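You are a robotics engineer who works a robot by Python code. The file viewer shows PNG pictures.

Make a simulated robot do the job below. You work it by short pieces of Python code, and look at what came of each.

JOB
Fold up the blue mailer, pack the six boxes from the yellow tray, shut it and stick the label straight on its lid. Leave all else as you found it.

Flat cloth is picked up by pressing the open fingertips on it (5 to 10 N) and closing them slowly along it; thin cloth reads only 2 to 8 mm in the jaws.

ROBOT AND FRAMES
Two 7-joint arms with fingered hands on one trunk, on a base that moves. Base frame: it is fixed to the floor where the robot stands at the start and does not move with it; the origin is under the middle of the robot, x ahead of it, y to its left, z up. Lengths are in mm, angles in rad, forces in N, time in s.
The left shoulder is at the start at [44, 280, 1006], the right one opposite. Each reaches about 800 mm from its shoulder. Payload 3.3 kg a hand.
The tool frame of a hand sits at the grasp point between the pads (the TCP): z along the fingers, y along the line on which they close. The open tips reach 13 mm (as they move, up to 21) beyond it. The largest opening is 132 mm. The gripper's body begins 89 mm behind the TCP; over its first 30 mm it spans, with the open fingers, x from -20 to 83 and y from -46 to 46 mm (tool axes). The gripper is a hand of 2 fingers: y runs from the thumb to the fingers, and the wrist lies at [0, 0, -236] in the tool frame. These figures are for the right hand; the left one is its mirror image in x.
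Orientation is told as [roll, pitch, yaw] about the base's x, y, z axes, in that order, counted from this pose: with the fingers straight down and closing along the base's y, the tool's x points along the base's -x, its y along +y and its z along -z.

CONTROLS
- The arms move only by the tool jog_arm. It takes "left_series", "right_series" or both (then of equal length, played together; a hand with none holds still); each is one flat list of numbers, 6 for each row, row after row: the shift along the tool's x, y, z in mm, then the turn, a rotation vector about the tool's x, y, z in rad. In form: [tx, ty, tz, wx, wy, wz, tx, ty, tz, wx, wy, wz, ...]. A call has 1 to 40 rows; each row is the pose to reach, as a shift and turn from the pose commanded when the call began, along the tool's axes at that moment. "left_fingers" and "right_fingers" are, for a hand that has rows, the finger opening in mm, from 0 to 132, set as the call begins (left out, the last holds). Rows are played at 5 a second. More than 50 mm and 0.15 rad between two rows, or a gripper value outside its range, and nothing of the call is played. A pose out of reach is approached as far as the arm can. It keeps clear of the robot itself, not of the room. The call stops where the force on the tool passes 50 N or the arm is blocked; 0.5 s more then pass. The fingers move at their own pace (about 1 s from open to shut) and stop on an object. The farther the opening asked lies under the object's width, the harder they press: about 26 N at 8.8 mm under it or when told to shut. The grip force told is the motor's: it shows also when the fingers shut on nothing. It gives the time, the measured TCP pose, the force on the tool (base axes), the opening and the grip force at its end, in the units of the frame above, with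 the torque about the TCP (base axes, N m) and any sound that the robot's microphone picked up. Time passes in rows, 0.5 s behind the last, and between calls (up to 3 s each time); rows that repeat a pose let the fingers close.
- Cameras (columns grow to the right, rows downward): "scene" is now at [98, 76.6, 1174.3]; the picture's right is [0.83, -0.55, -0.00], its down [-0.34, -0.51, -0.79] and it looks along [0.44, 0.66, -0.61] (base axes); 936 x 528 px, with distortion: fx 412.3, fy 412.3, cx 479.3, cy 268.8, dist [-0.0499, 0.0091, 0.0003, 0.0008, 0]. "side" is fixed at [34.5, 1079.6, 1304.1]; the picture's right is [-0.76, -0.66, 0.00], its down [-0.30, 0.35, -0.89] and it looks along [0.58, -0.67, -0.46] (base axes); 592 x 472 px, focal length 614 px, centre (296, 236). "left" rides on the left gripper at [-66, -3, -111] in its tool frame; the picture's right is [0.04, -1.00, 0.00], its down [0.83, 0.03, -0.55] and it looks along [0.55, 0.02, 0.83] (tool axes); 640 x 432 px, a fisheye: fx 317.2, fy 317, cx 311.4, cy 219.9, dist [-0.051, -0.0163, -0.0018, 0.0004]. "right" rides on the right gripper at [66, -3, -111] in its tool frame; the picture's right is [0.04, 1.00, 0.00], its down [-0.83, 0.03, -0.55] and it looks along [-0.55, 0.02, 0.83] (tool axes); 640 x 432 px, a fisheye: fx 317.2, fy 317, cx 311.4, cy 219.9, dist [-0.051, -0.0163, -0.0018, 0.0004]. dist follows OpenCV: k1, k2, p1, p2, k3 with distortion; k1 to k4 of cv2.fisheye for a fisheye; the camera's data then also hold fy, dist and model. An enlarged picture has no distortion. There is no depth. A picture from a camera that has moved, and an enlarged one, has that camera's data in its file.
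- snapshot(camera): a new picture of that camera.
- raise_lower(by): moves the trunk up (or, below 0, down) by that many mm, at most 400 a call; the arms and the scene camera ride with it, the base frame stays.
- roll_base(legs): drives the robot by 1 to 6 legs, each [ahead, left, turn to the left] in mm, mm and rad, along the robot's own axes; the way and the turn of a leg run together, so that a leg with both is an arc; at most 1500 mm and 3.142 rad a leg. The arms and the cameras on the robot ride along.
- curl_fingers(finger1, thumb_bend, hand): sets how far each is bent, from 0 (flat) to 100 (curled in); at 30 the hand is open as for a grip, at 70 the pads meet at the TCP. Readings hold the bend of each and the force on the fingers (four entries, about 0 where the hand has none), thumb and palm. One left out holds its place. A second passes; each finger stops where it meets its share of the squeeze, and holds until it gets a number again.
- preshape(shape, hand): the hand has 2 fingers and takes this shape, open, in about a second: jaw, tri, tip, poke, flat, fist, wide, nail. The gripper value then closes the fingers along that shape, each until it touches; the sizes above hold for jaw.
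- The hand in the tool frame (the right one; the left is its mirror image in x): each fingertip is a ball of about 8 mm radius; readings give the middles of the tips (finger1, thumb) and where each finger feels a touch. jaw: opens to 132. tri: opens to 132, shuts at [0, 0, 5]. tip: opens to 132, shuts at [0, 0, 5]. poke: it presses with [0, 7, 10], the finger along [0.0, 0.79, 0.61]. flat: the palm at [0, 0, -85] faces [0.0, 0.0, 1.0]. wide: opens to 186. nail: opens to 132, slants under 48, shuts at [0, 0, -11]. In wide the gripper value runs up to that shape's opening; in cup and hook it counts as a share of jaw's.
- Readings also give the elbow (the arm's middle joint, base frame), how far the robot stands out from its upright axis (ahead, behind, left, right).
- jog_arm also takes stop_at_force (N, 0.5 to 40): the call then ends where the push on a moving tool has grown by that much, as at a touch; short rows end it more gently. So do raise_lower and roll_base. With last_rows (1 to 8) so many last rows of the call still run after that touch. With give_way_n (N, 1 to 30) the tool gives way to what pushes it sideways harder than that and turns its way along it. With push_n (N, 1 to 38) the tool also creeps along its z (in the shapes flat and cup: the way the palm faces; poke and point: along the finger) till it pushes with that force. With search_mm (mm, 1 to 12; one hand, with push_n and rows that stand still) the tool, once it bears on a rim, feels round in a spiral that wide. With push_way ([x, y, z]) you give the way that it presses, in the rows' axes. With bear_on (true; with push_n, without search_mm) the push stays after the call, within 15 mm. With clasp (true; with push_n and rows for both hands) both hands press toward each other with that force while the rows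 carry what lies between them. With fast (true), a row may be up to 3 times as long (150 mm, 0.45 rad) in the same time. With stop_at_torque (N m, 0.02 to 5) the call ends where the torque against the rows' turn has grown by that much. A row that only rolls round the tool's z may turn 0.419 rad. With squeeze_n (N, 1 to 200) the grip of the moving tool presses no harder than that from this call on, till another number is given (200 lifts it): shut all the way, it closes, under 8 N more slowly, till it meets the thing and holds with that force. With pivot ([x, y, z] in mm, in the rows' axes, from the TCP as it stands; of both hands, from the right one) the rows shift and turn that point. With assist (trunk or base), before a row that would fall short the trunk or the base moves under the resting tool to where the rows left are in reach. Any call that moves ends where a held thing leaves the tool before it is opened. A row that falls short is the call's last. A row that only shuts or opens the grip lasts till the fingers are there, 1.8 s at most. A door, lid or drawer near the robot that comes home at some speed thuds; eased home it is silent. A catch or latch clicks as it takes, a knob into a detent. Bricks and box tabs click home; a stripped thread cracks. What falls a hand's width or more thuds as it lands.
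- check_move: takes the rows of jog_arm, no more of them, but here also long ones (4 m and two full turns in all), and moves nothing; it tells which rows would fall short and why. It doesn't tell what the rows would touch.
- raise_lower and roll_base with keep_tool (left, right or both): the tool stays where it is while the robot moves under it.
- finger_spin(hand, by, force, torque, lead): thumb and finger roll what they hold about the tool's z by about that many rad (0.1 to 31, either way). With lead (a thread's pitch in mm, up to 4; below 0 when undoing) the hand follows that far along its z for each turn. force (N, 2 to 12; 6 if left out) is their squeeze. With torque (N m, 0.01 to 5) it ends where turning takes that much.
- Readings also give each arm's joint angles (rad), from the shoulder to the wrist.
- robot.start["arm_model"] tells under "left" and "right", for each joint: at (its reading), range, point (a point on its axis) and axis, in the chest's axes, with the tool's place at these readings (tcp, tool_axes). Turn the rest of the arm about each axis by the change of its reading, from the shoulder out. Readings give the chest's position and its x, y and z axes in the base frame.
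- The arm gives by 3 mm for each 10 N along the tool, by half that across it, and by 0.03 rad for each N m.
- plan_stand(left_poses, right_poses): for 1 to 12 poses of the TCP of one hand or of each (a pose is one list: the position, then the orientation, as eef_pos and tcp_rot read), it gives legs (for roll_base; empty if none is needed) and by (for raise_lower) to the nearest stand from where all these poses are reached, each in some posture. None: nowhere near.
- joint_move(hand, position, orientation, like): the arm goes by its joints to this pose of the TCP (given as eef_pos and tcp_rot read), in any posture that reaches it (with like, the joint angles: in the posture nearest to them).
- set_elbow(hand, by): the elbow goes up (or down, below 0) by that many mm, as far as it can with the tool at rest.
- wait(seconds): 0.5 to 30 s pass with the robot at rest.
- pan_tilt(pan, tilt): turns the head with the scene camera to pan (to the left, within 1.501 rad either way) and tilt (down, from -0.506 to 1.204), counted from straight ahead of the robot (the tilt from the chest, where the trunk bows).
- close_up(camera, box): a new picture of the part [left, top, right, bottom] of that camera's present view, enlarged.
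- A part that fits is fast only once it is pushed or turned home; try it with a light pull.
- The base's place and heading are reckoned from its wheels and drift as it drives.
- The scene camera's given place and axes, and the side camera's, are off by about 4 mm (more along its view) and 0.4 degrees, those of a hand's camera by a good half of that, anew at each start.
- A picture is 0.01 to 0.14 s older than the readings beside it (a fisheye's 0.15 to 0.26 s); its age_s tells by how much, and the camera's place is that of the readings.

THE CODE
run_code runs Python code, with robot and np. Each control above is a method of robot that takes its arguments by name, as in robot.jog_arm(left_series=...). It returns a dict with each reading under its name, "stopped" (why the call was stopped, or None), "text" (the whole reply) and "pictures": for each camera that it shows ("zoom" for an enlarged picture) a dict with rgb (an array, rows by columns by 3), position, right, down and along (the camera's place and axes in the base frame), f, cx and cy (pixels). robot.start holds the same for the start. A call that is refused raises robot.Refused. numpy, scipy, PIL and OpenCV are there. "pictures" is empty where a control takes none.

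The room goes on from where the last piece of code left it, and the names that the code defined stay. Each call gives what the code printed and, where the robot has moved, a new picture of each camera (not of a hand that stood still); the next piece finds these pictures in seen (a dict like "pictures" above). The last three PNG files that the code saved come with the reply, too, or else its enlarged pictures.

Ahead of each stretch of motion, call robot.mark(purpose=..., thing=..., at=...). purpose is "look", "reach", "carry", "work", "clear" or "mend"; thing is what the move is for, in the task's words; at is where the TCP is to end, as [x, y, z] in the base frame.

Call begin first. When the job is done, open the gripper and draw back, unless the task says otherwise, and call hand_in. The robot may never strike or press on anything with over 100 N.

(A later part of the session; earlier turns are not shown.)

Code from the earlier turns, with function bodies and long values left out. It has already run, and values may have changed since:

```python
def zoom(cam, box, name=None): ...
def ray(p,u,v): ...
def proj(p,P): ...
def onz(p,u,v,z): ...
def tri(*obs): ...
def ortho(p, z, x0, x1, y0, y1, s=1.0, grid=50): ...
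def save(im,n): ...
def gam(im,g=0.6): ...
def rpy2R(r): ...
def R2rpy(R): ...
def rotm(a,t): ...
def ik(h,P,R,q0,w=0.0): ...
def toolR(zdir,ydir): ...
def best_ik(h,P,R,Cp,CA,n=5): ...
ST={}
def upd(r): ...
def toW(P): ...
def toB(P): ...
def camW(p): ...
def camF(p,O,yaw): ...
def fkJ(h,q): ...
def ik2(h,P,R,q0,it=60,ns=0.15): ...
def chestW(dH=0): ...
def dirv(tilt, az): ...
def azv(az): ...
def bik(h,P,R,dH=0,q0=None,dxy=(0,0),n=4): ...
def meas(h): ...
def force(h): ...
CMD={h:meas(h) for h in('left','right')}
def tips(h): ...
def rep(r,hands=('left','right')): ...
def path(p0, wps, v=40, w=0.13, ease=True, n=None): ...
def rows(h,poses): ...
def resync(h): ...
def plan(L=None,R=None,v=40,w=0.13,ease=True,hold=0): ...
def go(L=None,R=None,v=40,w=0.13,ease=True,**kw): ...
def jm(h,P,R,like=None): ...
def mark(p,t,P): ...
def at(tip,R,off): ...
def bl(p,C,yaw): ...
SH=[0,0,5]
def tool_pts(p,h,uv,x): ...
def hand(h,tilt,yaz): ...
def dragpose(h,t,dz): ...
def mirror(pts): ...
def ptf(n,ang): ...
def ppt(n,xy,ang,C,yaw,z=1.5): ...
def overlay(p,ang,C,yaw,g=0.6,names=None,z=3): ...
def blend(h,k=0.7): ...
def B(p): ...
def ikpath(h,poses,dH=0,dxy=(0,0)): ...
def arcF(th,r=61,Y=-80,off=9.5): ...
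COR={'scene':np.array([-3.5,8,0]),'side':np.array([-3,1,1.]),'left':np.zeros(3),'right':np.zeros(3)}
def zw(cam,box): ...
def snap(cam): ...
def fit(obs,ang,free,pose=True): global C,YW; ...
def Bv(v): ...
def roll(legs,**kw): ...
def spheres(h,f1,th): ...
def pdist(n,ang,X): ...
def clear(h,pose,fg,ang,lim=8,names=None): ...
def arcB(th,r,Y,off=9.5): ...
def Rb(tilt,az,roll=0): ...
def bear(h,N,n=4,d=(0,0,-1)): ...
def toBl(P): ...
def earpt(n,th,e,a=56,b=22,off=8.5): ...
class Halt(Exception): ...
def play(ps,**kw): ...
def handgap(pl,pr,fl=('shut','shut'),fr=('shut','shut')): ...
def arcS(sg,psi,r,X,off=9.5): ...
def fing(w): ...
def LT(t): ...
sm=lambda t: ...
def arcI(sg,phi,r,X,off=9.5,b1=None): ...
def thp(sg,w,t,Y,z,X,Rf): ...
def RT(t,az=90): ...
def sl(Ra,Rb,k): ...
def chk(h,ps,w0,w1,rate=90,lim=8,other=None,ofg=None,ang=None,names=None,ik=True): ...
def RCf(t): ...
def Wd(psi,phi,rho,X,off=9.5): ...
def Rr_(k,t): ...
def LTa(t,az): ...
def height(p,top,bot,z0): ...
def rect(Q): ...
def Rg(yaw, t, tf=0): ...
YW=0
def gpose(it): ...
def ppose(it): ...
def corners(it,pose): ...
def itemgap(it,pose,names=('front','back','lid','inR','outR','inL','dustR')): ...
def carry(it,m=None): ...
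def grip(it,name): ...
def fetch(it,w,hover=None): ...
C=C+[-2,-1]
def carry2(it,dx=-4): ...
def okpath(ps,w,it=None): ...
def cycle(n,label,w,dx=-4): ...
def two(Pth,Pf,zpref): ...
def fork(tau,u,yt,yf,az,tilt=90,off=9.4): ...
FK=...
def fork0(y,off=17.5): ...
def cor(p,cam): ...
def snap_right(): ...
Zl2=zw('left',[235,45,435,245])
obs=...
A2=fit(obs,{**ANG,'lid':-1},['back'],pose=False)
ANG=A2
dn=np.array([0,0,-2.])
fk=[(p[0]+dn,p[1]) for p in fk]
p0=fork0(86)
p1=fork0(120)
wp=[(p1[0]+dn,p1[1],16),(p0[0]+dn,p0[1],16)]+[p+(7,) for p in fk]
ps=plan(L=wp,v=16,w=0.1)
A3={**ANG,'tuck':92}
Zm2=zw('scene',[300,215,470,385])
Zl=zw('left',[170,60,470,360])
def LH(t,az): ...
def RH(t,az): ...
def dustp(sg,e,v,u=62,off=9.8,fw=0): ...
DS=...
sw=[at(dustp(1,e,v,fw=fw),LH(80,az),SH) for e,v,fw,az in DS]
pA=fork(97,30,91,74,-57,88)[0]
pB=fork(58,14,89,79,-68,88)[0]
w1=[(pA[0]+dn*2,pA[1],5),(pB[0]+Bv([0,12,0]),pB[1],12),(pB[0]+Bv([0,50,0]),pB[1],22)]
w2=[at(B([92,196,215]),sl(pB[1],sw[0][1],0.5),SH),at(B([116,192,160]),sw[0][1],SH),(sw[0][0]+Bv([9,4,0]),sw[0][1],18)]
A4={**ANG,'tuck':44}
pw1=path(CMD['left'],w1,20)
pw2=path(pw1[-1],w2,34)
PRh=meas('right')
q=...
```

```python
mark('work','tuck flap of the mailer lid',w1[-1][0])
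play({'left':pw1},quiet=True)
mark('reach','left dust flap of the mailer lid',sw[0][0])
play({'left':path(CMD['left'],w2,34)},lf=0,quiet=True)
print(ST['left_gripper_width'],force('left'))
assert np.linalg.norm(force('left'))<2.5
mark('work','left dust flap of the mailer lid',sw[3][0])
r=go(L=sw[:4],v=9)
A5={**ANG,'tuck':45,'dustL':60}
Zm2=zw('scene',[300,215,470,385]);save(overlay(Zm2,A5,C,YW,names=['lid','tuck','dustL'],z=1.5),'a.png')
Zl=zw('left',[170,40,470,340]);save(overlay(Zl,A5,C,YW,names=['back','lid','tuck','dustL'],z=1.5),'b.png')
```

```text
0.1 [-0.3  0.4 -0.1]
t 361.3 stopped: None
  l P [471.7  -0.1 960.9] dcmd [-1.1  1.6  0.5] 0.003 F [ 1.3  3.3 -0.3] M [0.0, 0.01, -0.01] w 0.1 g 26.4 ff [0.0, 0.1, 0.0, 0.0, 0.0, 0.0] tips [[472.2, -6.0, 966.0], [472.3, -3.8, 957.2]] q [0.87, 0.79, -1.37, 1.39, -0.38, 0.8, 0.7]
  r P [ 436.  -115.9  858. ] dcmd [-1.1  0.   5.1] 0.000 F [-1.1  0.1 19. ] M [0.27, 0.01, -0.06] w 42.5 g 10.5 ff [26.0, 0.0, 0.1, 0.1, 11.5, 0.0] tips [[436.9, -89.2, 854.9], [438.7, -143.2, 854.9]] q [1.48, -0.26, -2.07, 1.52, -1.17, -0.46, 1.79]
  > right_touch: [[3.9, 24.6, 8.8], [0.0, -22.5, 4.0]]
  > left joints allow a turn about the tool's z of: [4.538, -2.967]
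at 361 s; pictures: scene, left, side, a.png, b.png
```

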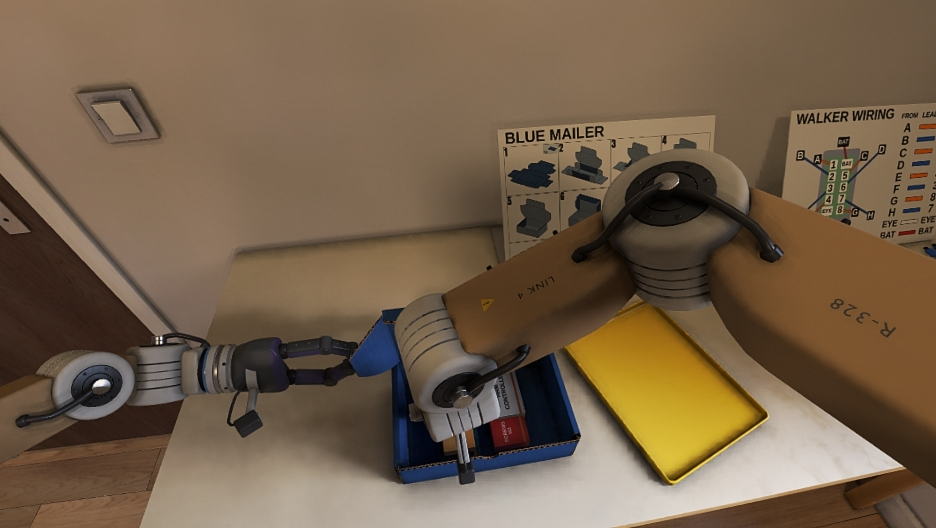

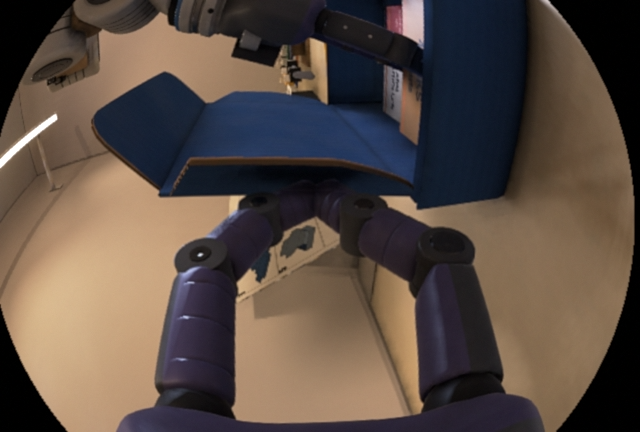

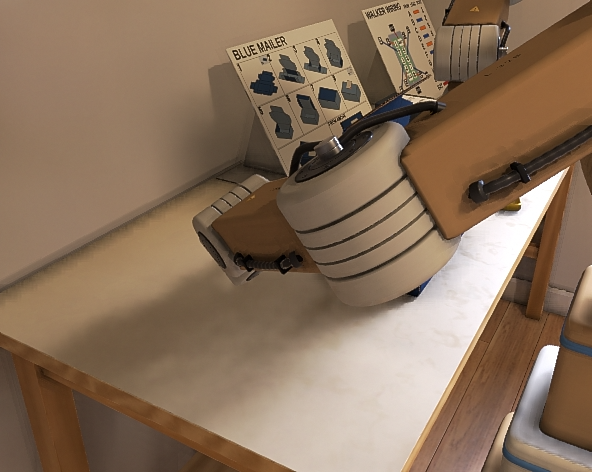

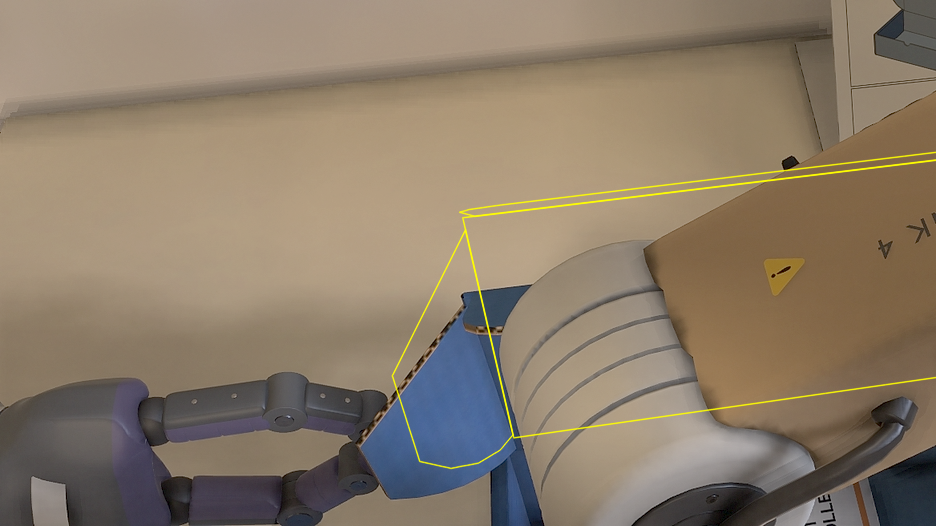

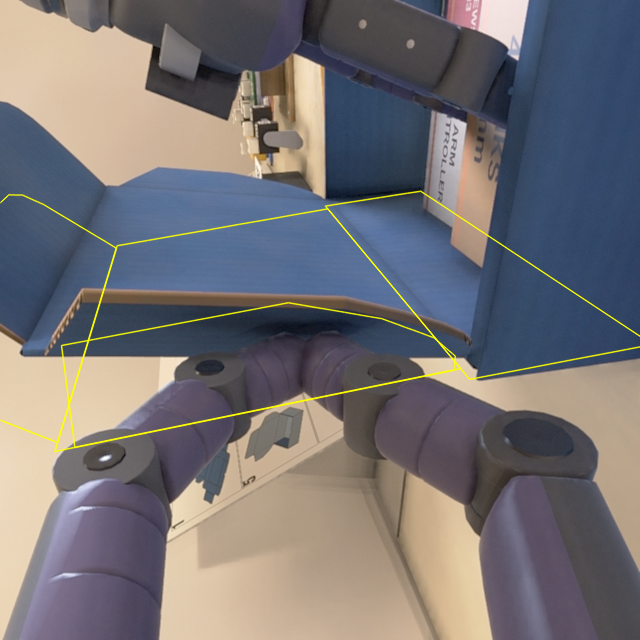

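```python
obs=[(Zl,'lid',(300,110,1.5),(23,352)),(Zl,'lid',(300,-110,1.5),(106,187)),(Zl,'dustL',(271,173.5,1.5),(84,296)),(Zl,'dustL',(214,173.5,1.5),(346,301)),(Zl,'back',(149.5,-110,1.5),(328,203)),(Zl,'tuck',(367,-88,1.5),(8,103)),
(Zm2,'lid',(300,110,1.5),(463,295)),(Zm2,'dustL',(271,173.5,1.5),(360,443)),(Zm2,'dustL',(214,173.5,1.5),(388,497)),(Zm2,'tuck',(367,88,1.5),(492,331))]
A5=fit(obs,{**ANG,'tuck':45,'dustL':50,'lid':10,'back':89},['back','lid','tuck','dustL'],pose=False)
P=np.mean(tips('left'),0);R_,t_=ptf('dustL',A5);print((toBl(P)-t_)@R_)
save(overlay(Zl,A5,C,YW,names=['back','lid','tuck','dustL'],z=1.5),'b.png')
```

```text
C [ 430.3 -154.8] yaw 1.1 {'back': np.float64(88.6), 'lid': np.float64(10.5), 'tuck': np.float64(44.3), 'dustL': np.float64(43.0)} res [1.6 1.  1.6 0.7 1.1 4.  1.3 1.3 1.7 6. ]
[220.7 154.3  -8.3]
at 361 s; pictures: b.png
```

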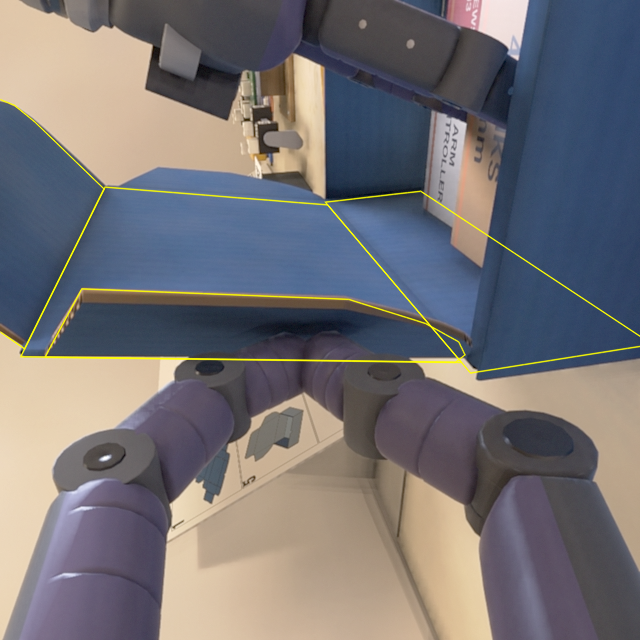

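```python
def dustq(sg,e,v,lid,back,u=66,off=9.8):
    n='dustL' if sg>0 else 'dustR'
    return ppt(n,(149.5+u,sg*(110+v)),{**ANG,n:e,'lid':lid,'back':back},C,YW,z=1.5-off)
DS2=[(62,47,9,88.5,-86),(85,47,5,88.5,-82),(115,47,1,88,-76),(145,47,-3,87,-70),(168,47,-6,86,-66),(177,47,-7,85.5,-65)]
sw=[at(dustq(1,e,v,l_,b_),LH(80,az),SH) for e,v,l_,b_,az in DS2]
for p,x in zip(sw,DS2): print(x[0],toBl(p[0]+p[1]@SH).round(),handgap(p,meas('right'),('shut','shut'),(fing(41),fing(41))))
mark('work','left dust flap of the mailer lid',sw[-1][0])
r=go(L=sw,v=11,hold=1)
A5={**ANG,'tuck':45,'dustL':175,'lid':-6,'back':86}
Zm2=zw('scene',[300,215,470,385]);save(overlay(Zm2,A5,C,YW,names=['lid','tuck','dustL'],z=1.5),'a.png')
Zl=zw('left',[170,40,470,340]);save(overlay(Zl,A5,C,YW,names=['back','lid','tuck','dustL'],z=1.5),'b.png')
```

```text
62 [ 34. 141. 135.] (66, 'th_2', 'f1_0')
85 [ 29. 124. 137.] (54, 'th_2', 'f1_0')
115 [ 34.  99. 141.] (46, 'th_1', 'f1_0')
145 [ 53.  77. 143.] (47, 'th_0', 'f1_0')
168 [ 74.  66. 142.] (39, 'cam', 'body')
177 [ 84.  64. 141.] (36, 'cam', 'body')
t 364.2 stopped: None
  l P [510.2 -85.9 964.8] dcmd [-0.6 -0.7  2. ] 0.009 F [-2.3  1.2  0.2] M [-0.01, 0.0, 0.0] w 0.1 g 26.0 ff [0.0, 0.0, 0.0, 0.0, 0.0, 0.0] tips [[512.9, -91.1, 970.0], [512.1, -89.1, 961.1]] q [0.66, 0.65, -1.25, 1.66, -0.07, 0.14, 0.8]
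  r P [ 436.  -116.1  858. ] dcmd [-1.1 -0.2  5.3] 0.000 F [-0.1 -0.1 18.9] M [0.28, -0.0, -0.03] w 42.5 g 9.9 ff [25.8, 0.0, 0.1, 0.0, 11.4, 0.0] tips [[437.0, -89.4, 854.9], [438.8, -143.5, 854.9]] q [1.48, -0.26, -2.07, 1.52, -1.17, -0.46, 1.78]
  > right_touch: [[3.7, 23.9, 7.9], [-0.6, -21.7, 4.1]]
  > left joints allow a turn about the tool's z of: [4.363, -2.967]
at 364 s; pictures: scene, left, side, a.png, b.png
```

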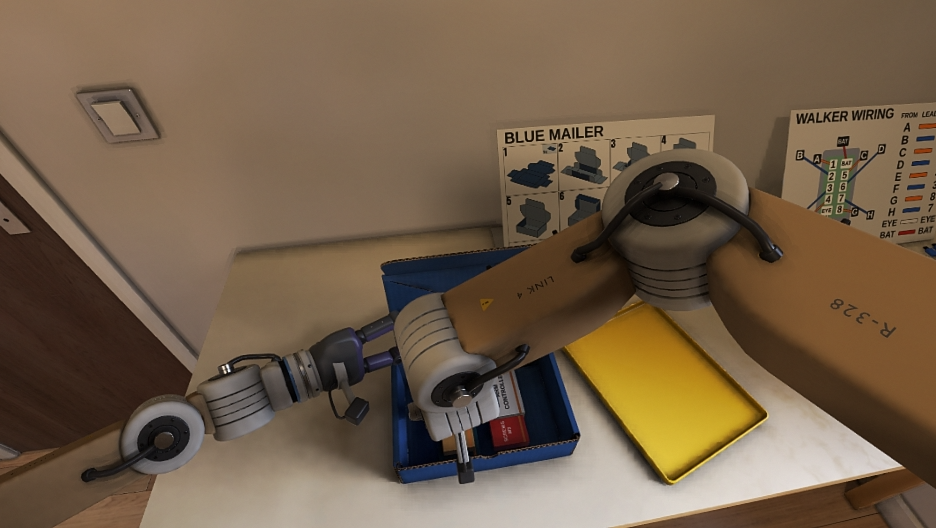

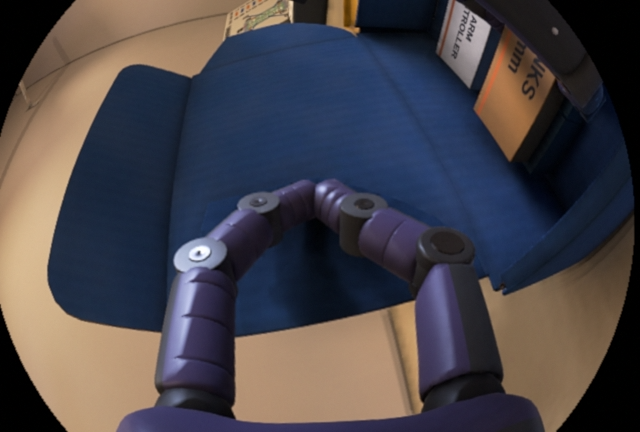

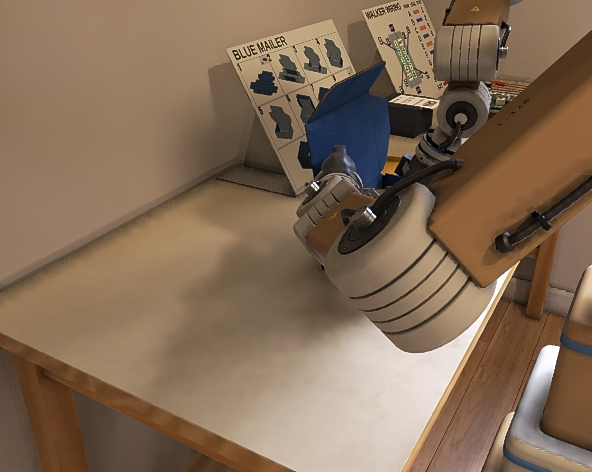

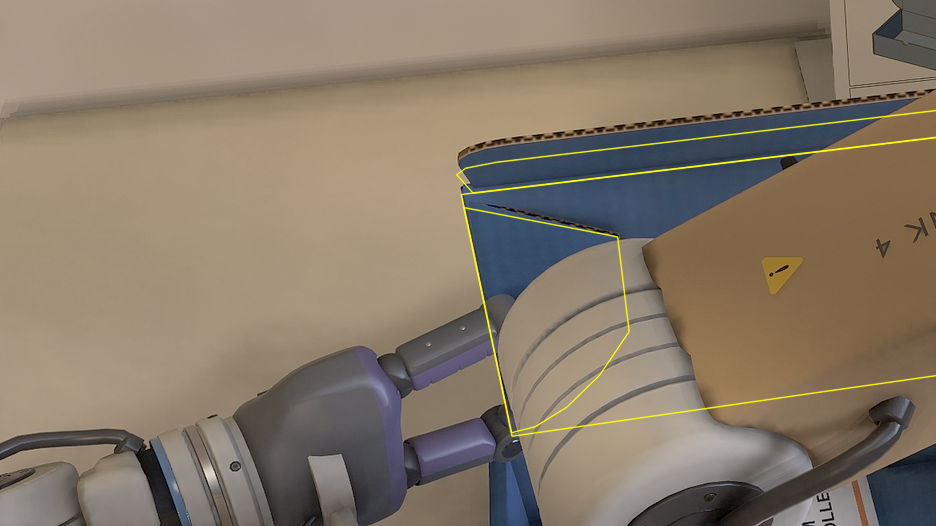

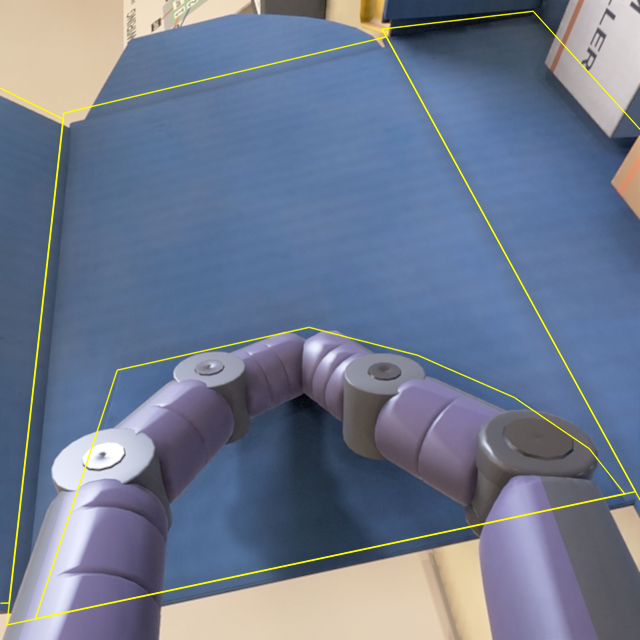

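```python
ANG.update(tuck=44,dustL=91,lid=1,back=87)
RLh=toolR(dirv(30,-48+YW),azv(-138+YW));plh=B([-2,-38,31.5])
R_=CMD['left'][1]
wa=[at(B([55,78,143]),LH(80,-68),SH),at(B([28,102,142]),LH(78,-70),SH),at(B([0,128,146]),LH(74,-70),SH)]
pa=path(CMD['left'],wa,25);chk('left',pa,0,0,other=meas('right'),ofg=(fing(41),fing(41)),lim=-100)
PR,RR_=meas('right')
def RH(t,az): return toolR(dirv(t,az+YW),[0,0,1.])
st=at(dustq(-1,0,53,1,87,u=58,off=19),RH(80,84),SH)
wR1=[(PR+[0,0,6],RR_,5),(PR+Bv([-14,0,66]),RR_,25)]
pR1=path(CMD['right'],wR1,25,ease=False);chk('right',pR1,42,52,other=pa[-1],ofg=('shut','shut'),lim=10)
wR2=[(B([-10,-40,125]),sl(RR_,st[1],0.2)),(B([20,-170,150]),sl(RR_,st[1],0.6)),at(B([85,-208,146]),st[1],SH),at(B([112,-190,136]),st[1],SH),st+(14,)]
wL2=[(pa[-1][0]+Bv([-6,-4,0]),sl(pa[-1][1],RLh,0.15),1.5),at(B([-14,60,135]),sl(pa[-1][1],RLh,0.6),SH),at(B([-10,-22,95]),RLh,SH),at(plh+[0,0,18],RLh,SH)+(25,),at(plh+[0,0,2],RLh,SH)+(8,)]
psn=plan(L=None,R=None,v=1) if False else None
pR2=path(pR1[-1],wR2,38);pL2=path(pa[-1],wL2,38);n=max(len(pR2),len(pL2));pR2=path(pR1[-1],wR2,38,n=n);pL2=path(pa[-1],wL2,38,n=n)
chk('right',pR2,52,0,rate=25,other=pL2,ofg=('shut','shut'),lim=10);chk('left',pL2,0,0,lim=10)
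```

```text
0 [ 74.  71. 143.] w0 {}  e0 m0.85
1 [ 58.  79. 144.] w0 {}  e0 m0.80
2 [ 44.  90. 144.] w0 {}  e0 m0.75
3 [ 31. 103. 143.] w0 {}  e0 m0.71
4 [ 17. 115. 144.] w0 {}  e0 m0.64
5 [  4. 127. 146.] w0 {}  e0 m0.57
6 [ -2. 133. 147.] w0 {}  e0 m0.53
[ 0.6  1.  -1.2  2.  -0.2  0.1  0.8]
0 [ 7. 39. 34.] w52 {'f1_0/brL': (10, 'o'), 'f1_0/inL': (10, 'o')}  e0 m0.17
1 [ 7. 39. 40.] w52 {}  e0 m0.16
2 [ 5. 39. 50.] w52 {}  e0 m0.15
3 [-0. 39. 73.] w52 {}  e0 m0.13
4 [ -8.  39. 103.] w52 {} (25, 'f1_2', 'f1_0') e0 m0.11
[ 1.7 -0.3 -2.   1.7 -1.2 -0.3  2. ]
0 [ -8.  29. 106.] w47 {}  e0 m0.17
1 [ -9.   7. 112.] w42 {}  e0 m0.32
2 [-10. -18. 120.] w37 {}  e0 m0.44
3 [-10. -43. 126.] w32 {}  e0 m0.35
4 [ -9. -68. 131.] w27 {}  e0 m0.30
5 [ -5. -93. 137.] w21 {}  e0 m0.30
6 [  -0. -117.  142.] w17 {}  e0 m0.34
7 [   6. -139.  146.] w12 {}  e0 m0.42
8 [  13. -157.  149.] w7 {}  e0 m0.52
9 [  20. -171.  150.] w2 {}  e0 m0.63
10 [  28. -181.  150.] w0 {}  e0 m0.75
11 [  36. -191.  150.] w0 {}  e0 m0.89
12 [  46. -199.  149.] w0 {}  e0 m0.94
13 [  57. -206.  149.] w0 {}  e0 m0.97
14 [  70. -211.  148.] w0 {}  e0 m0.85
15 [  85. -213.  147.] w0 {}  e0 m0.65
16 [ 109. -199.  138.] w0 {}  e0 m0.57
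17 [ 111. -186.  135.] w0 {}  e0 m0.61
18 [ 109. -176.  133.] w0 {}  e0 m0.65
19 [ 105. -170.  132.] w0 {}  e0 m0.70
20 [ 101. -168.  132.] w0 {'f1_1/dustR': (7, 'o'), 'f1_2/dustR': (8, 'o'), 'th_2/dustR': (10, 'o')}  e0 m0.72
[ 1.   0.7 -1.7  0.8 -0.1  1.3  0.9]
0 [ -2. 133. 147.] w0 {}  e0 m0.53
1 [ -3. 132. 147.] w0 {}  e0 m0.52
2 [ -4. 132. 147.] w0 {}  e0 m0.51
3 [ -5. 131. 147.] w0 {}  e0 m0.49
4 [ -7. 130. 147.] w0 {}  e0 m0.48
5 [ -8. 128. 147.] w0 {}  e0 m0.47
6 [ -9. 122. 147.] w0 {}  e0 m0.44
7 [-11. 112. 146.] w0 {}  e0 m0.42
8 [-13.  98. 144.] w0 {}  e0 m0.40
9 [-14.  82. 142.] w0 {}  e0 m0.40
10 [-15.  67. 139.] w0 {}  e0 m0.41
11 [-15.  51. 136.] w0 {}  e0 m0.44
12 [-15.  32. 130.] w0 {}  e0 m0.49
13 [-14.  12. 122.] w0 {}  e0 m0.56
14 [-13.  -6. 112.] w0 {}  e0 m0.48
15 [-12. -20. 100.] w0 {}  e0 m0.35
16 [ -8. -30.  78.] w0 {}  e0 m0.33
17 [ -4. -36.  55.] w0 {}  e0 m0.34
18 [ -4. -36.  44.] w0 {}  e0 m0.35
19 [ -4. -36.  39.] w0 {'cam/front': (7, 'i')}  e0 m0.36
20 [ -4. -36.  38.] w0 {'cam/front': (7, 'i')}  e0 m0.37
[ 1.1 -0.  -1.6  1.5 -0.9 -0.8  0.4]
at 364 s; pictures: none, as the robot has not moved
```

```python
RLh=LH(38,-45);plh=B([-8,36,37+9.5])
wL2=[(pa[-1][0]+Bv([-6,-4,0]),sl(pa[-1][1],RLh,0.1),2),at(B([-14,85,130]),sl(pa[-1][1],RLh,0.6),SH),at(plh+[0,0,30],RLh,SH),at(plh+[0,0,3],RLh,SH)+(9,)]
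pR2=path(pR1[-1],wR2,42,w=0.14);n=len(pR2);pL2=path(pa[-1],wL2,38,n=n)
print(n,[(i,handgap(a,b_,('shut','shut'),(fing(45),fing(45)))[0],clear('left',a,('shut','shut'),ANG,10)) for i,(a,b_) in enumerate(zip(pL2,pR2))][::2])
ikpath('left',[pL2[-1]])
for th in (65,60,55): print(th,clear('left',pL2[-1],('shut','shut'),{**ANG,'back':89,'lid':91-th,'dustR':91},15))
mark('clear','left dust flap of the mailer lid',pa[-1][0])
play({'left':path(CMD['left'],wa,25)},quiet=True)
mark('clear','brown 4 LINKS box',wR1[-1][0])
resync('right');PR,RR_=meas('right')
play({'right':path(CMD['right'],[(PR+[0,0,0.5],RR_,4),(PR+[0,0,5],RR_,4),(PR+Bv([-14,0,66]),RR_,25)],25,ease=False)},rf=52,quiet=True)
mark('reach','right dust flap of the mailer lid',st[0])
r=play({'left':path(CMD['left'],wL2,38,n=n),'right':path(CMD['right'],wR2,42,w=0.14,n=n)},rf=0,squeeze_n=30)
Zm=zw('scene',[320,205,620,495]);save(overlay(Zm,ANG,C,YW,names=['front','back','lid','tuck','dustL','dustR'],z=1.5),'a.png')
Zr=zw('right',[170,60,470,360]);save(overlay(Zr,ANG,C,YW,names=['back','lid','tuck','dustR','dustL'],z=1.5),'b.png')
```

```text
16 [(0, 40, {}), (2, 113, {}), (4, 185, {}), (6, 230, {}), (8, 241, {}), (10, 232, {}), (12, 233, {}), (14, 213, {})]
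   [ 419. -117.  874.] [0.72, 0.32, -1.28, 1.9, -0.82, -1.04, 1.54] e 0.0 m 0.61 elb [ 282.  235. 1069.] wr [ 315.  -16. 1061.]
65 {'th_0/front': (10, 'i'), 'th_0/brL': (15, 'o'), 'th_0/inL': (15, 'o'), 'body/dustL': (13, 'i'), 'flange/dustL': (1, 'i'), 'pcb/dustL': (-3, 'o')}
60 {'th_0/front': (10, 'i'), 'flange/tuck': (1, 'i'), 'wrist/tuck': (4, 'i'), 'th_0/brL': (15, 'o'), 'th_0/inL': (15, 'o'), 'body/dustL': (9, 'i'), 'flange/dustL': (-2, 'i'), 'pcb/dustL': (-8, 'o')}
55 {'th_0/front': (10, 'i'), 'flange/tuck': (-13, 'i'), 'wrist/tuck': (-4, 'o'), 'th_0/brL': (15, 'o'), 'th_0/inL': (15, 'o'), 'body/dustL': (5, 'i'), 'flange/dustL': (-1, 'i'), 'pcb/dustL': (-8, 'o')}
t 372.2 stopped: None
  l P [ 417.  -116.2  873.7] dcmd [-2.4  0.7 -0.7] 0.005 F [ 0.  -0.5  1.7] M [-0.03, -0.02, 0.01] w 0.1 g 26.0 ff [0.0, 0.0, 0.0, 0.1, 0.0, 0.0] tips [[422.8, -121.4, 873.6], [417.5, -116.1, 868.5]] q [0.87, 0.33, -1.45, 1.93, -0.81, -1.02, 1.71]
  r P [ 532.4 -319.7  952. ] dcmd [-2.4  1.  -1.1] 0.008 F [ 0.6 -0.1  0.1] M [-0.01, 0.0, 0.0] w 0.0 g 26.3 ff [0.4, 0.0, 0.0, 0.0, 0.1, 0.0] tips [[532.8, -314.0, 956.7], [532.9, -317.4, 947.8]] q [1.05, 0.73, -1.68, 0.89, -0.07, 1.24, 0.92]
  > right_touch: [[8.1, 26.7, -12.6], -]
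  > left joints allow a turn about the tool's z of: [5.585, -3.316]
  > right joints allow a turn about the tool's z of: [2.793, -4.887]
at 372 s; pictures: scene, right, left, side, a.png, b.png
```

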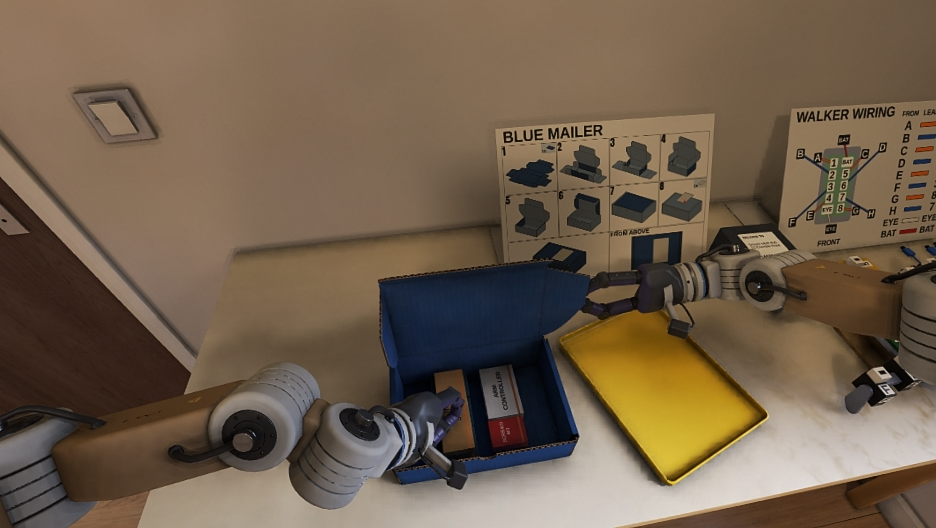

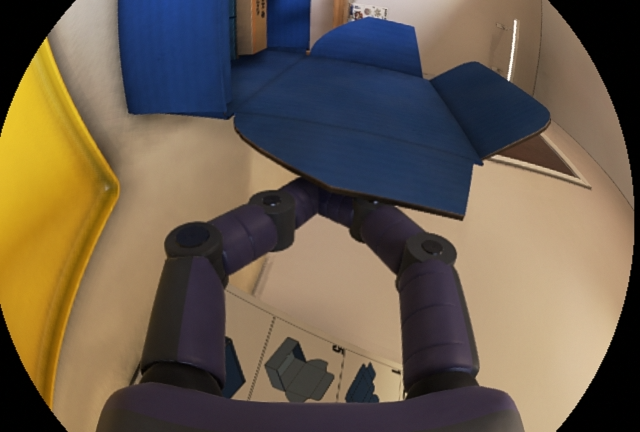

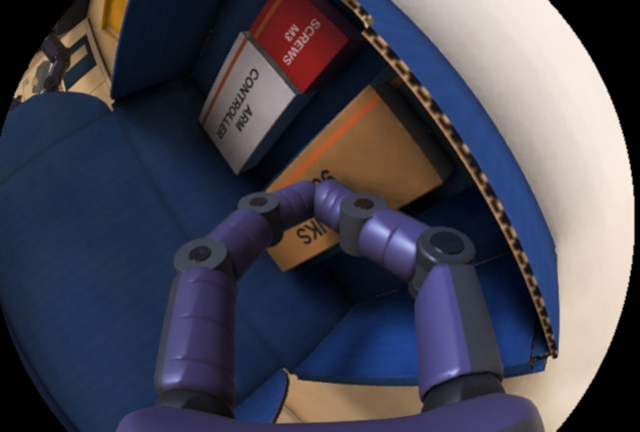

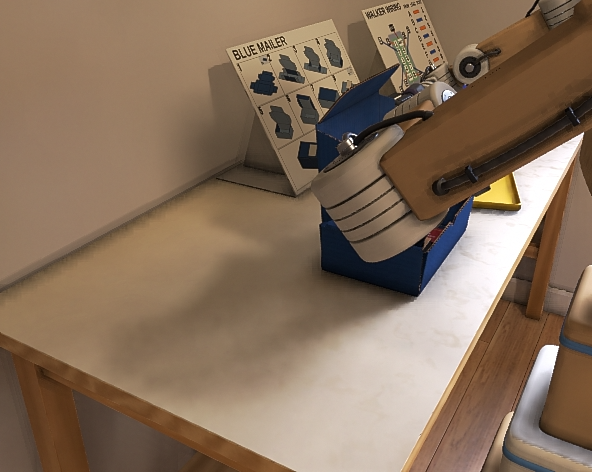

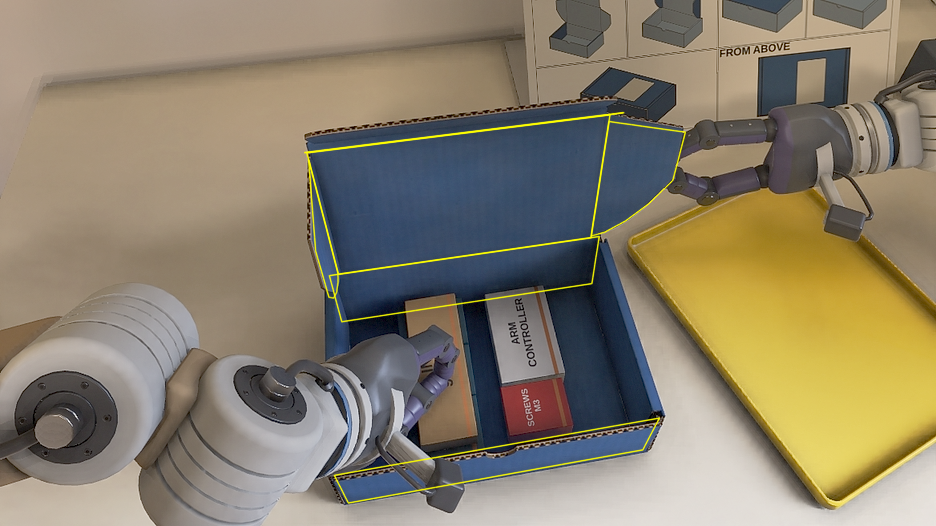

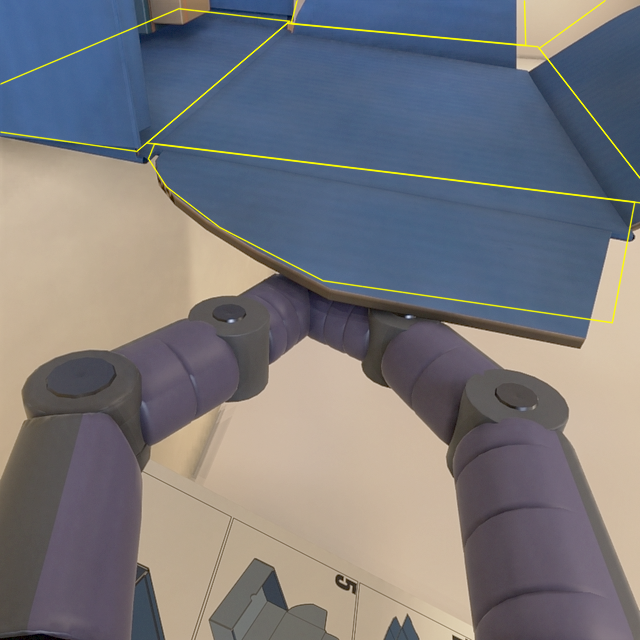

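```python
Zr2=zw('right',[280,0,570,230]);save(overlay(Zr2,ANG,C,YW,names=['lid','tuck','dustL'],z=1.5),'a.png')
Zm2=zw('scene',[360,255,480,385]);save(overlay(Zm2,ANG,C,YW,names=['lid','tuck','dustL','brL'],z=1.5),'b.png')
Zl=zw('left',[150,300,370,431]);save(overlay(Zl,ANG,C,YW,names=['dustL','brL'],z=1.5),'c.png')
```

```text
at 372 s; pictures: a.png, b.png, c.png
```

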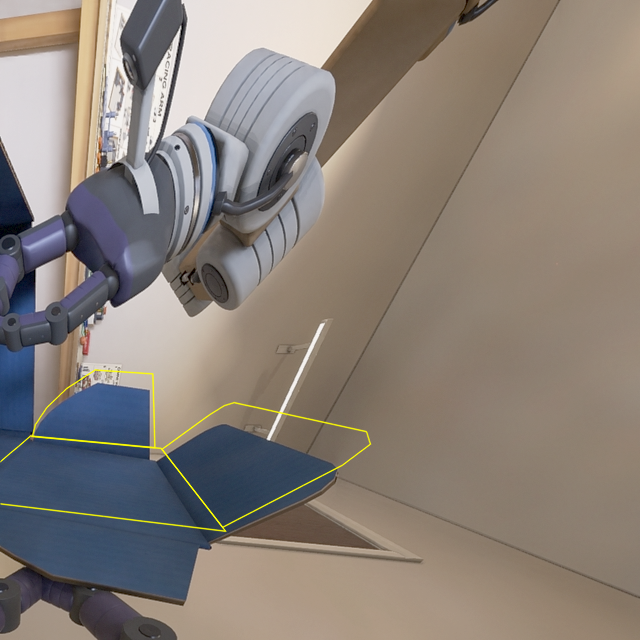

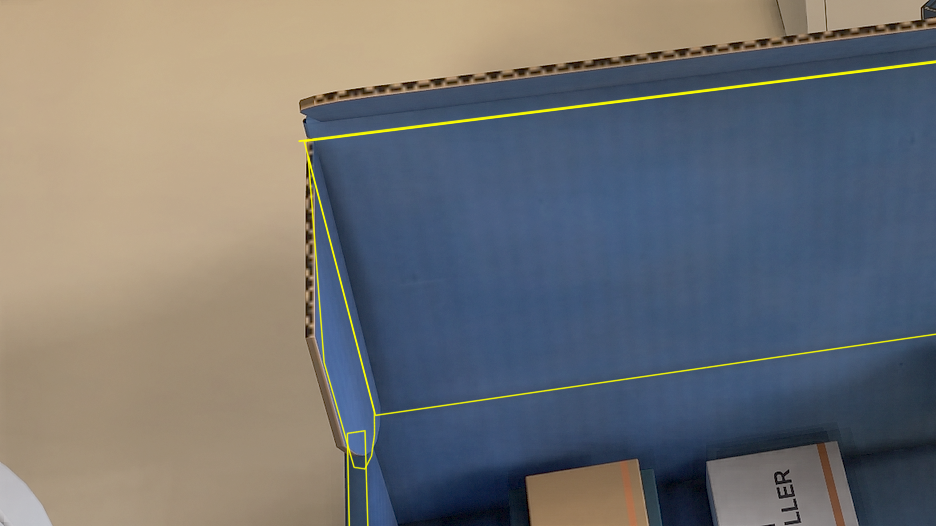

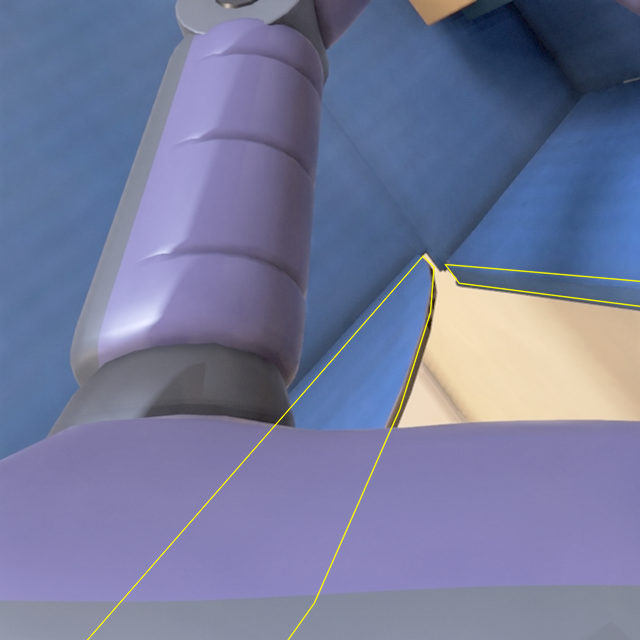

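```python
obs=[(Zm2,'lid',(300,110,1.5),(305,121)),(Zm2,'dustL',(271,173.5,1.5),(309,337)),(Zm2,'dustL',(214,173.5,1.5),(339,445)),(Zm2,'tuck',(367,88,1.5),(340,95)),
(Zr2,'dustL',(271,173.5,1.5),(149,391)),(Zr2,'dustL',(214,173.5,1.5),(98,385)),(Zr2,'lid',(300,-110,1.5),(210,547)),(Zr2,'dustR',(271,-173.5,1.5),(184,602)),(Zr2,'lid',(300,110,1.5),(154,460)),(Zr2,'tuck',(367,-88,1.5),(330,465)),(Zr,'back',(149.5,-117.5,1.5),(146,161))]
ANG=fit(obs,ANG,['back','lid','tuck','dustL','dustR'],pose=False)
P=np.mean(tips('right'),0);R_,t_=ptf('dustR',ANG);print((toBl(P)-t_)@R_,toBl(P))
```

```text
C [ 430.3 -154.8] yaw 1.1 {'back': np.float64(82.6), 'lid': np.float64(2.5), 'tuck': np.float64(46.1), 'dustL': np.float64(87.1), 'dustR': np.float64(4.8)} res [2.7 3.  1.4 3.6 2.7 4.5 3.3 2.9 2.9 5.  3.4]
[ 208.3 -161.9  -11.1] [  99.5 -162.8  131.3]
at 372 s; pictures: none, as the robot has not moved
```

```python
mark('work','mailer: hold it down',CMD['left'][0])
r=bear('left',25,n=3)
sw=[at(B(p),RH(80,az),SH) for p,az in [((84,-164,132),85),((68,-162,133),85),((54,-157,134),85),((43,-150,134),84)]]
mark('work','right dust flap of the mailer lid',sw[-1][0])
r=go(R=sw,v=9)
A5={**ANG,'dustR':48,'lid':10,'back':88.6}
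Zr=zw('right',[170,40,510,340]);save(overlay(Zr,A5,C,YW,names=['back','lid','tuck','dustR','dustL'],z=1.5),'b.png')
Zm=zw('scene',[360,235,620,435]);save(overlay(Zm,A5,C,YW,names=['front','back','lid','tuck','dustL','dustR'],z=1.5),'a.png')
```

```text
t 373.3 stopped: None
  l P [ 418.2 -116.4  868.5] dcmd [-1.5  1.5  4.7] 0.000 F [-2.6  2.8 18.1] M [-0.03, -0.0, -0.02] w 0.1 g 26.4 ff [0.0, 0.1, 0.0, 0.0, 0.0, 0.0] tips [[427.1, -124.7, 870.5], [420.3, -117.3, 869.0]] q [0.86, 0.34, -1.48, 1.91, -0.72, -1.01, 1.64]
  r P [ 532.6 -319.8  952.4] dcmd [-0.5  0.3  0.1] 0.004 F [ 0.   0.8 -0.1] M [-0.04, -0.01, 0.04] w 0.0 g 26.2 ff [0.3, 0.1, 0.1, 0.0, 0.0, 0.1] tips [[533.0, -314.0, 957.1], [533.1, -317.4, 948.2]] q [1.05, 0.72, -1.68, 0.87, -0.07, 1.24, 0.92]
  > left joints allow a turn about the tool's z of: [5.585, -3.316]
t 375.4 stopped: None
  l P [ 417.1 -115.5  865.5] dcmd [-2.6  2.4  1.7] 0.006 F [-5.6  6.3 23.5] M [-0.1, -0.09, 0.0] w 0.1 g 5.0 ff [0.0, 0.1, 0.0, 0.0, 24.5, 0.1] tips [[428.6, -126.5, 868.3], [419.1, -118.3, 869.5]] q [0.86, 0.35, -1.5, 1.91, -0.67, -1.01, 1.61]
  r P [ 476.  -309.7  955.9] dcmd [ 0.3 -0.8  0. ] 0.004 F [ 2.8 -1.9 -0.7] M [0.01, 0.03, -0.04] w 0.0 g 26.5 ff [0.1, 0.1, 0.0, 0.1, 0.0, 0.1] tips [[476.4, -304.0, 960.7], [476.5, -307.3, 951.7]] q [1.0, 0.92, -1.67, 1.27, -0.06, 1.04, 0.87]
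  > left_touch: [-, [0.2, 2.7, 5.7]]
  > right joints allow a turn about the tool's z of: [3.142, -4.887]
at 375 s; pictures: scene, right, left, side, b.png, a.png
```

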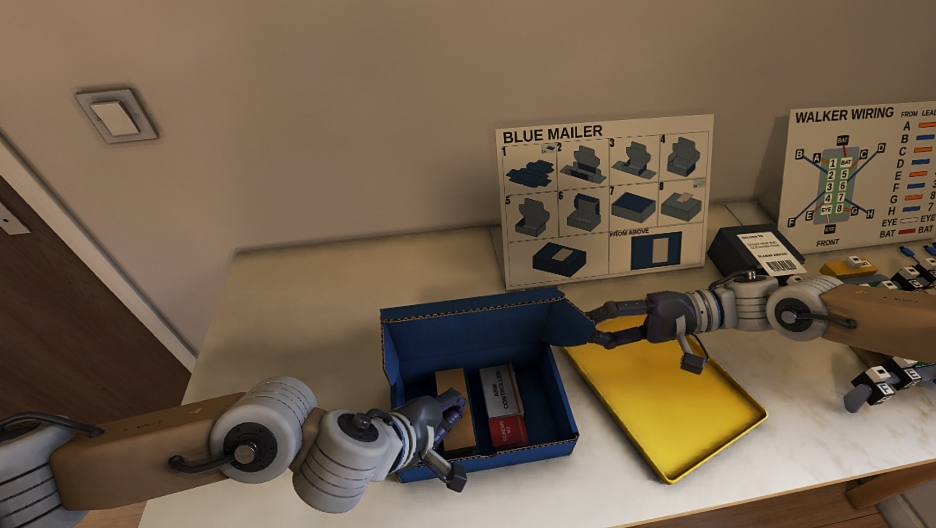

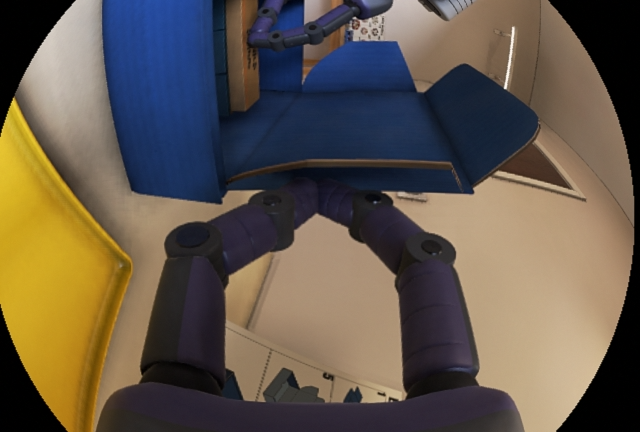

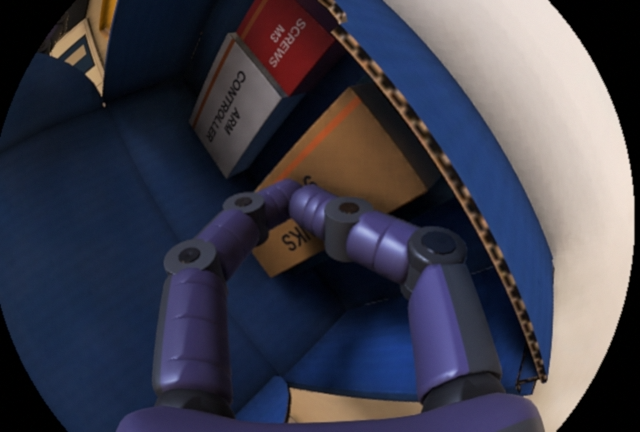

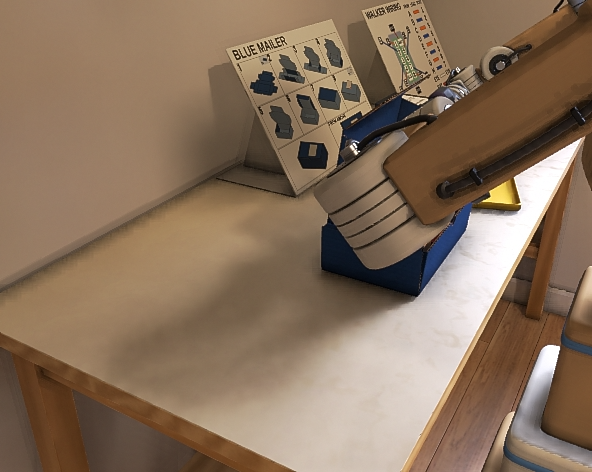

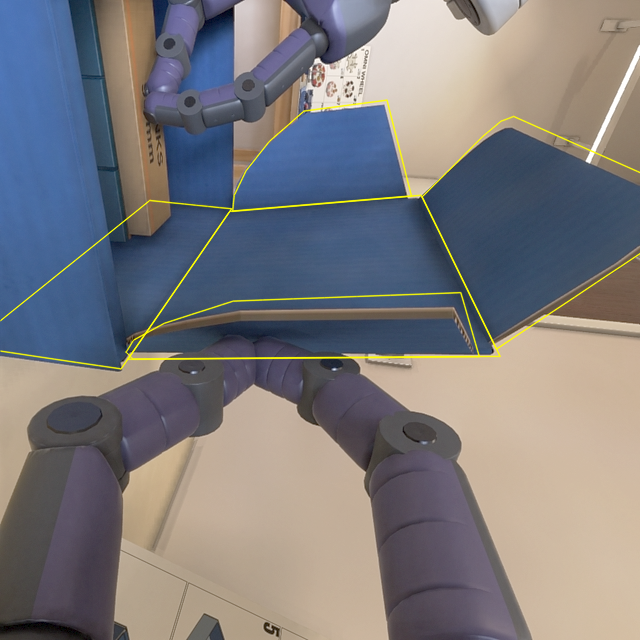

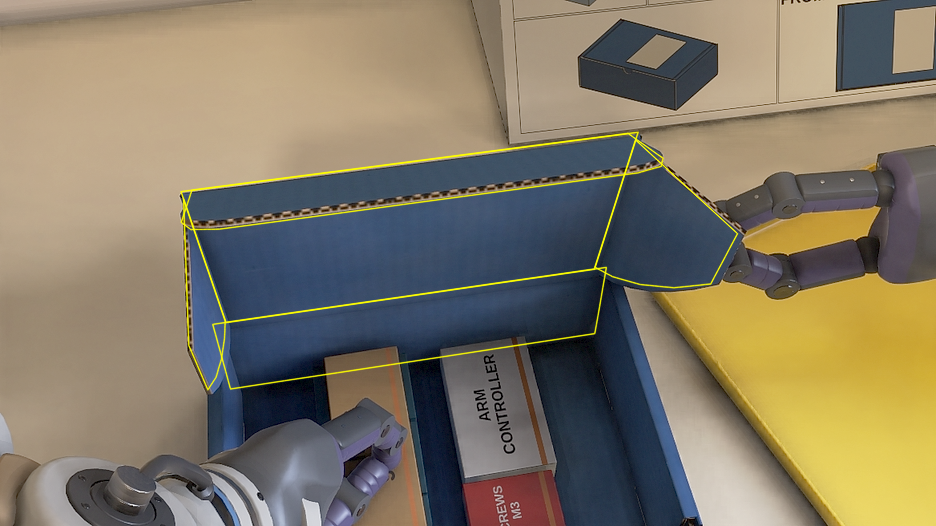

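```python
DS2=[(62,47,9,88.5,84),(85,47,5,88.5,81),(115,47,1,88,76),(145,47,-3,87,70),(168,47,-6,86,66),(177,47,-8,85,65),(179,47,-10,84,65)]
sw=[at(dustq(-1,e,v,l_,b_),RH(80,az),SH) for e,v,l_,b_,az in DS2]
print([(toBl(p[0]+p[1]@SH).round().tolist(),handgap(meas('left'),p)[0]) for p in sw])
mark('work','right dust flap of the mailer lid',sw[-1][0])
r=go(R=sw,v=12,hold=1)
A5={**ANG,'dustR':177,'lid':-8,'back':84}
Zm=zw('scene',[360,235,620,435]);save(overlay(Zm,A5,C,YW,names=['front','back','lid','tuck','dustL','dustR'],z=1.5),'a.png')
```

```text
[([34.0, -141.0, 135.0], 168), ([29.0, -124.0, 137.0], 151), ([34.0, -99.0, 141.0], 129), ([53.0, -77.0, 143.0], 117), ([74.0, -66.0, 142.0], 120), ([86.0, -64.0, 141.0], 125), ([93.0, -63.0, 140.0], 129)]
t 378.3 stopped: None
  l P [ 416.2 -116.5  865.6] dcmd [-3.3  1.4  6.4] 0.001 F [-4.   5.2 23.9] M [-0.16, -0.16, 0.01] w 0.1 g 5.1 ff [0.0, 0.1, 0.0, 0.0, 22.7, 0.0] tips [[427.7, -127.5, 868.5], [418.2, -119.3, 869.6]] q [0.86, 0.35, -1.51, 1.9, -0.66, -1.0, 1.6]
  r P [ 520.9 -220.7  964.9] dcmd [-1.2 -0.   3.1] 0.008 F [-4.8 -1.9  0.2] M [-0.01, 0.03, 0.04] w 0.0 g 26.2 ff [0.1, 0.0, 0.1, 0.0, 0.1, 0.1] tips [[523.1, -215.5, 969.7], [522.5, -217.5, 961.2]] q [0.86, 0.84, -1.54, 1.57, 0.12, 0.42, 0.98]
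  > left_touch: [-, [-0.2, 2.4, 4.8]]
  > right joints allow a turn about the tool's z of: [2.793, -4.363]
at 378 s; pictures: scene, right, side, a.png
```

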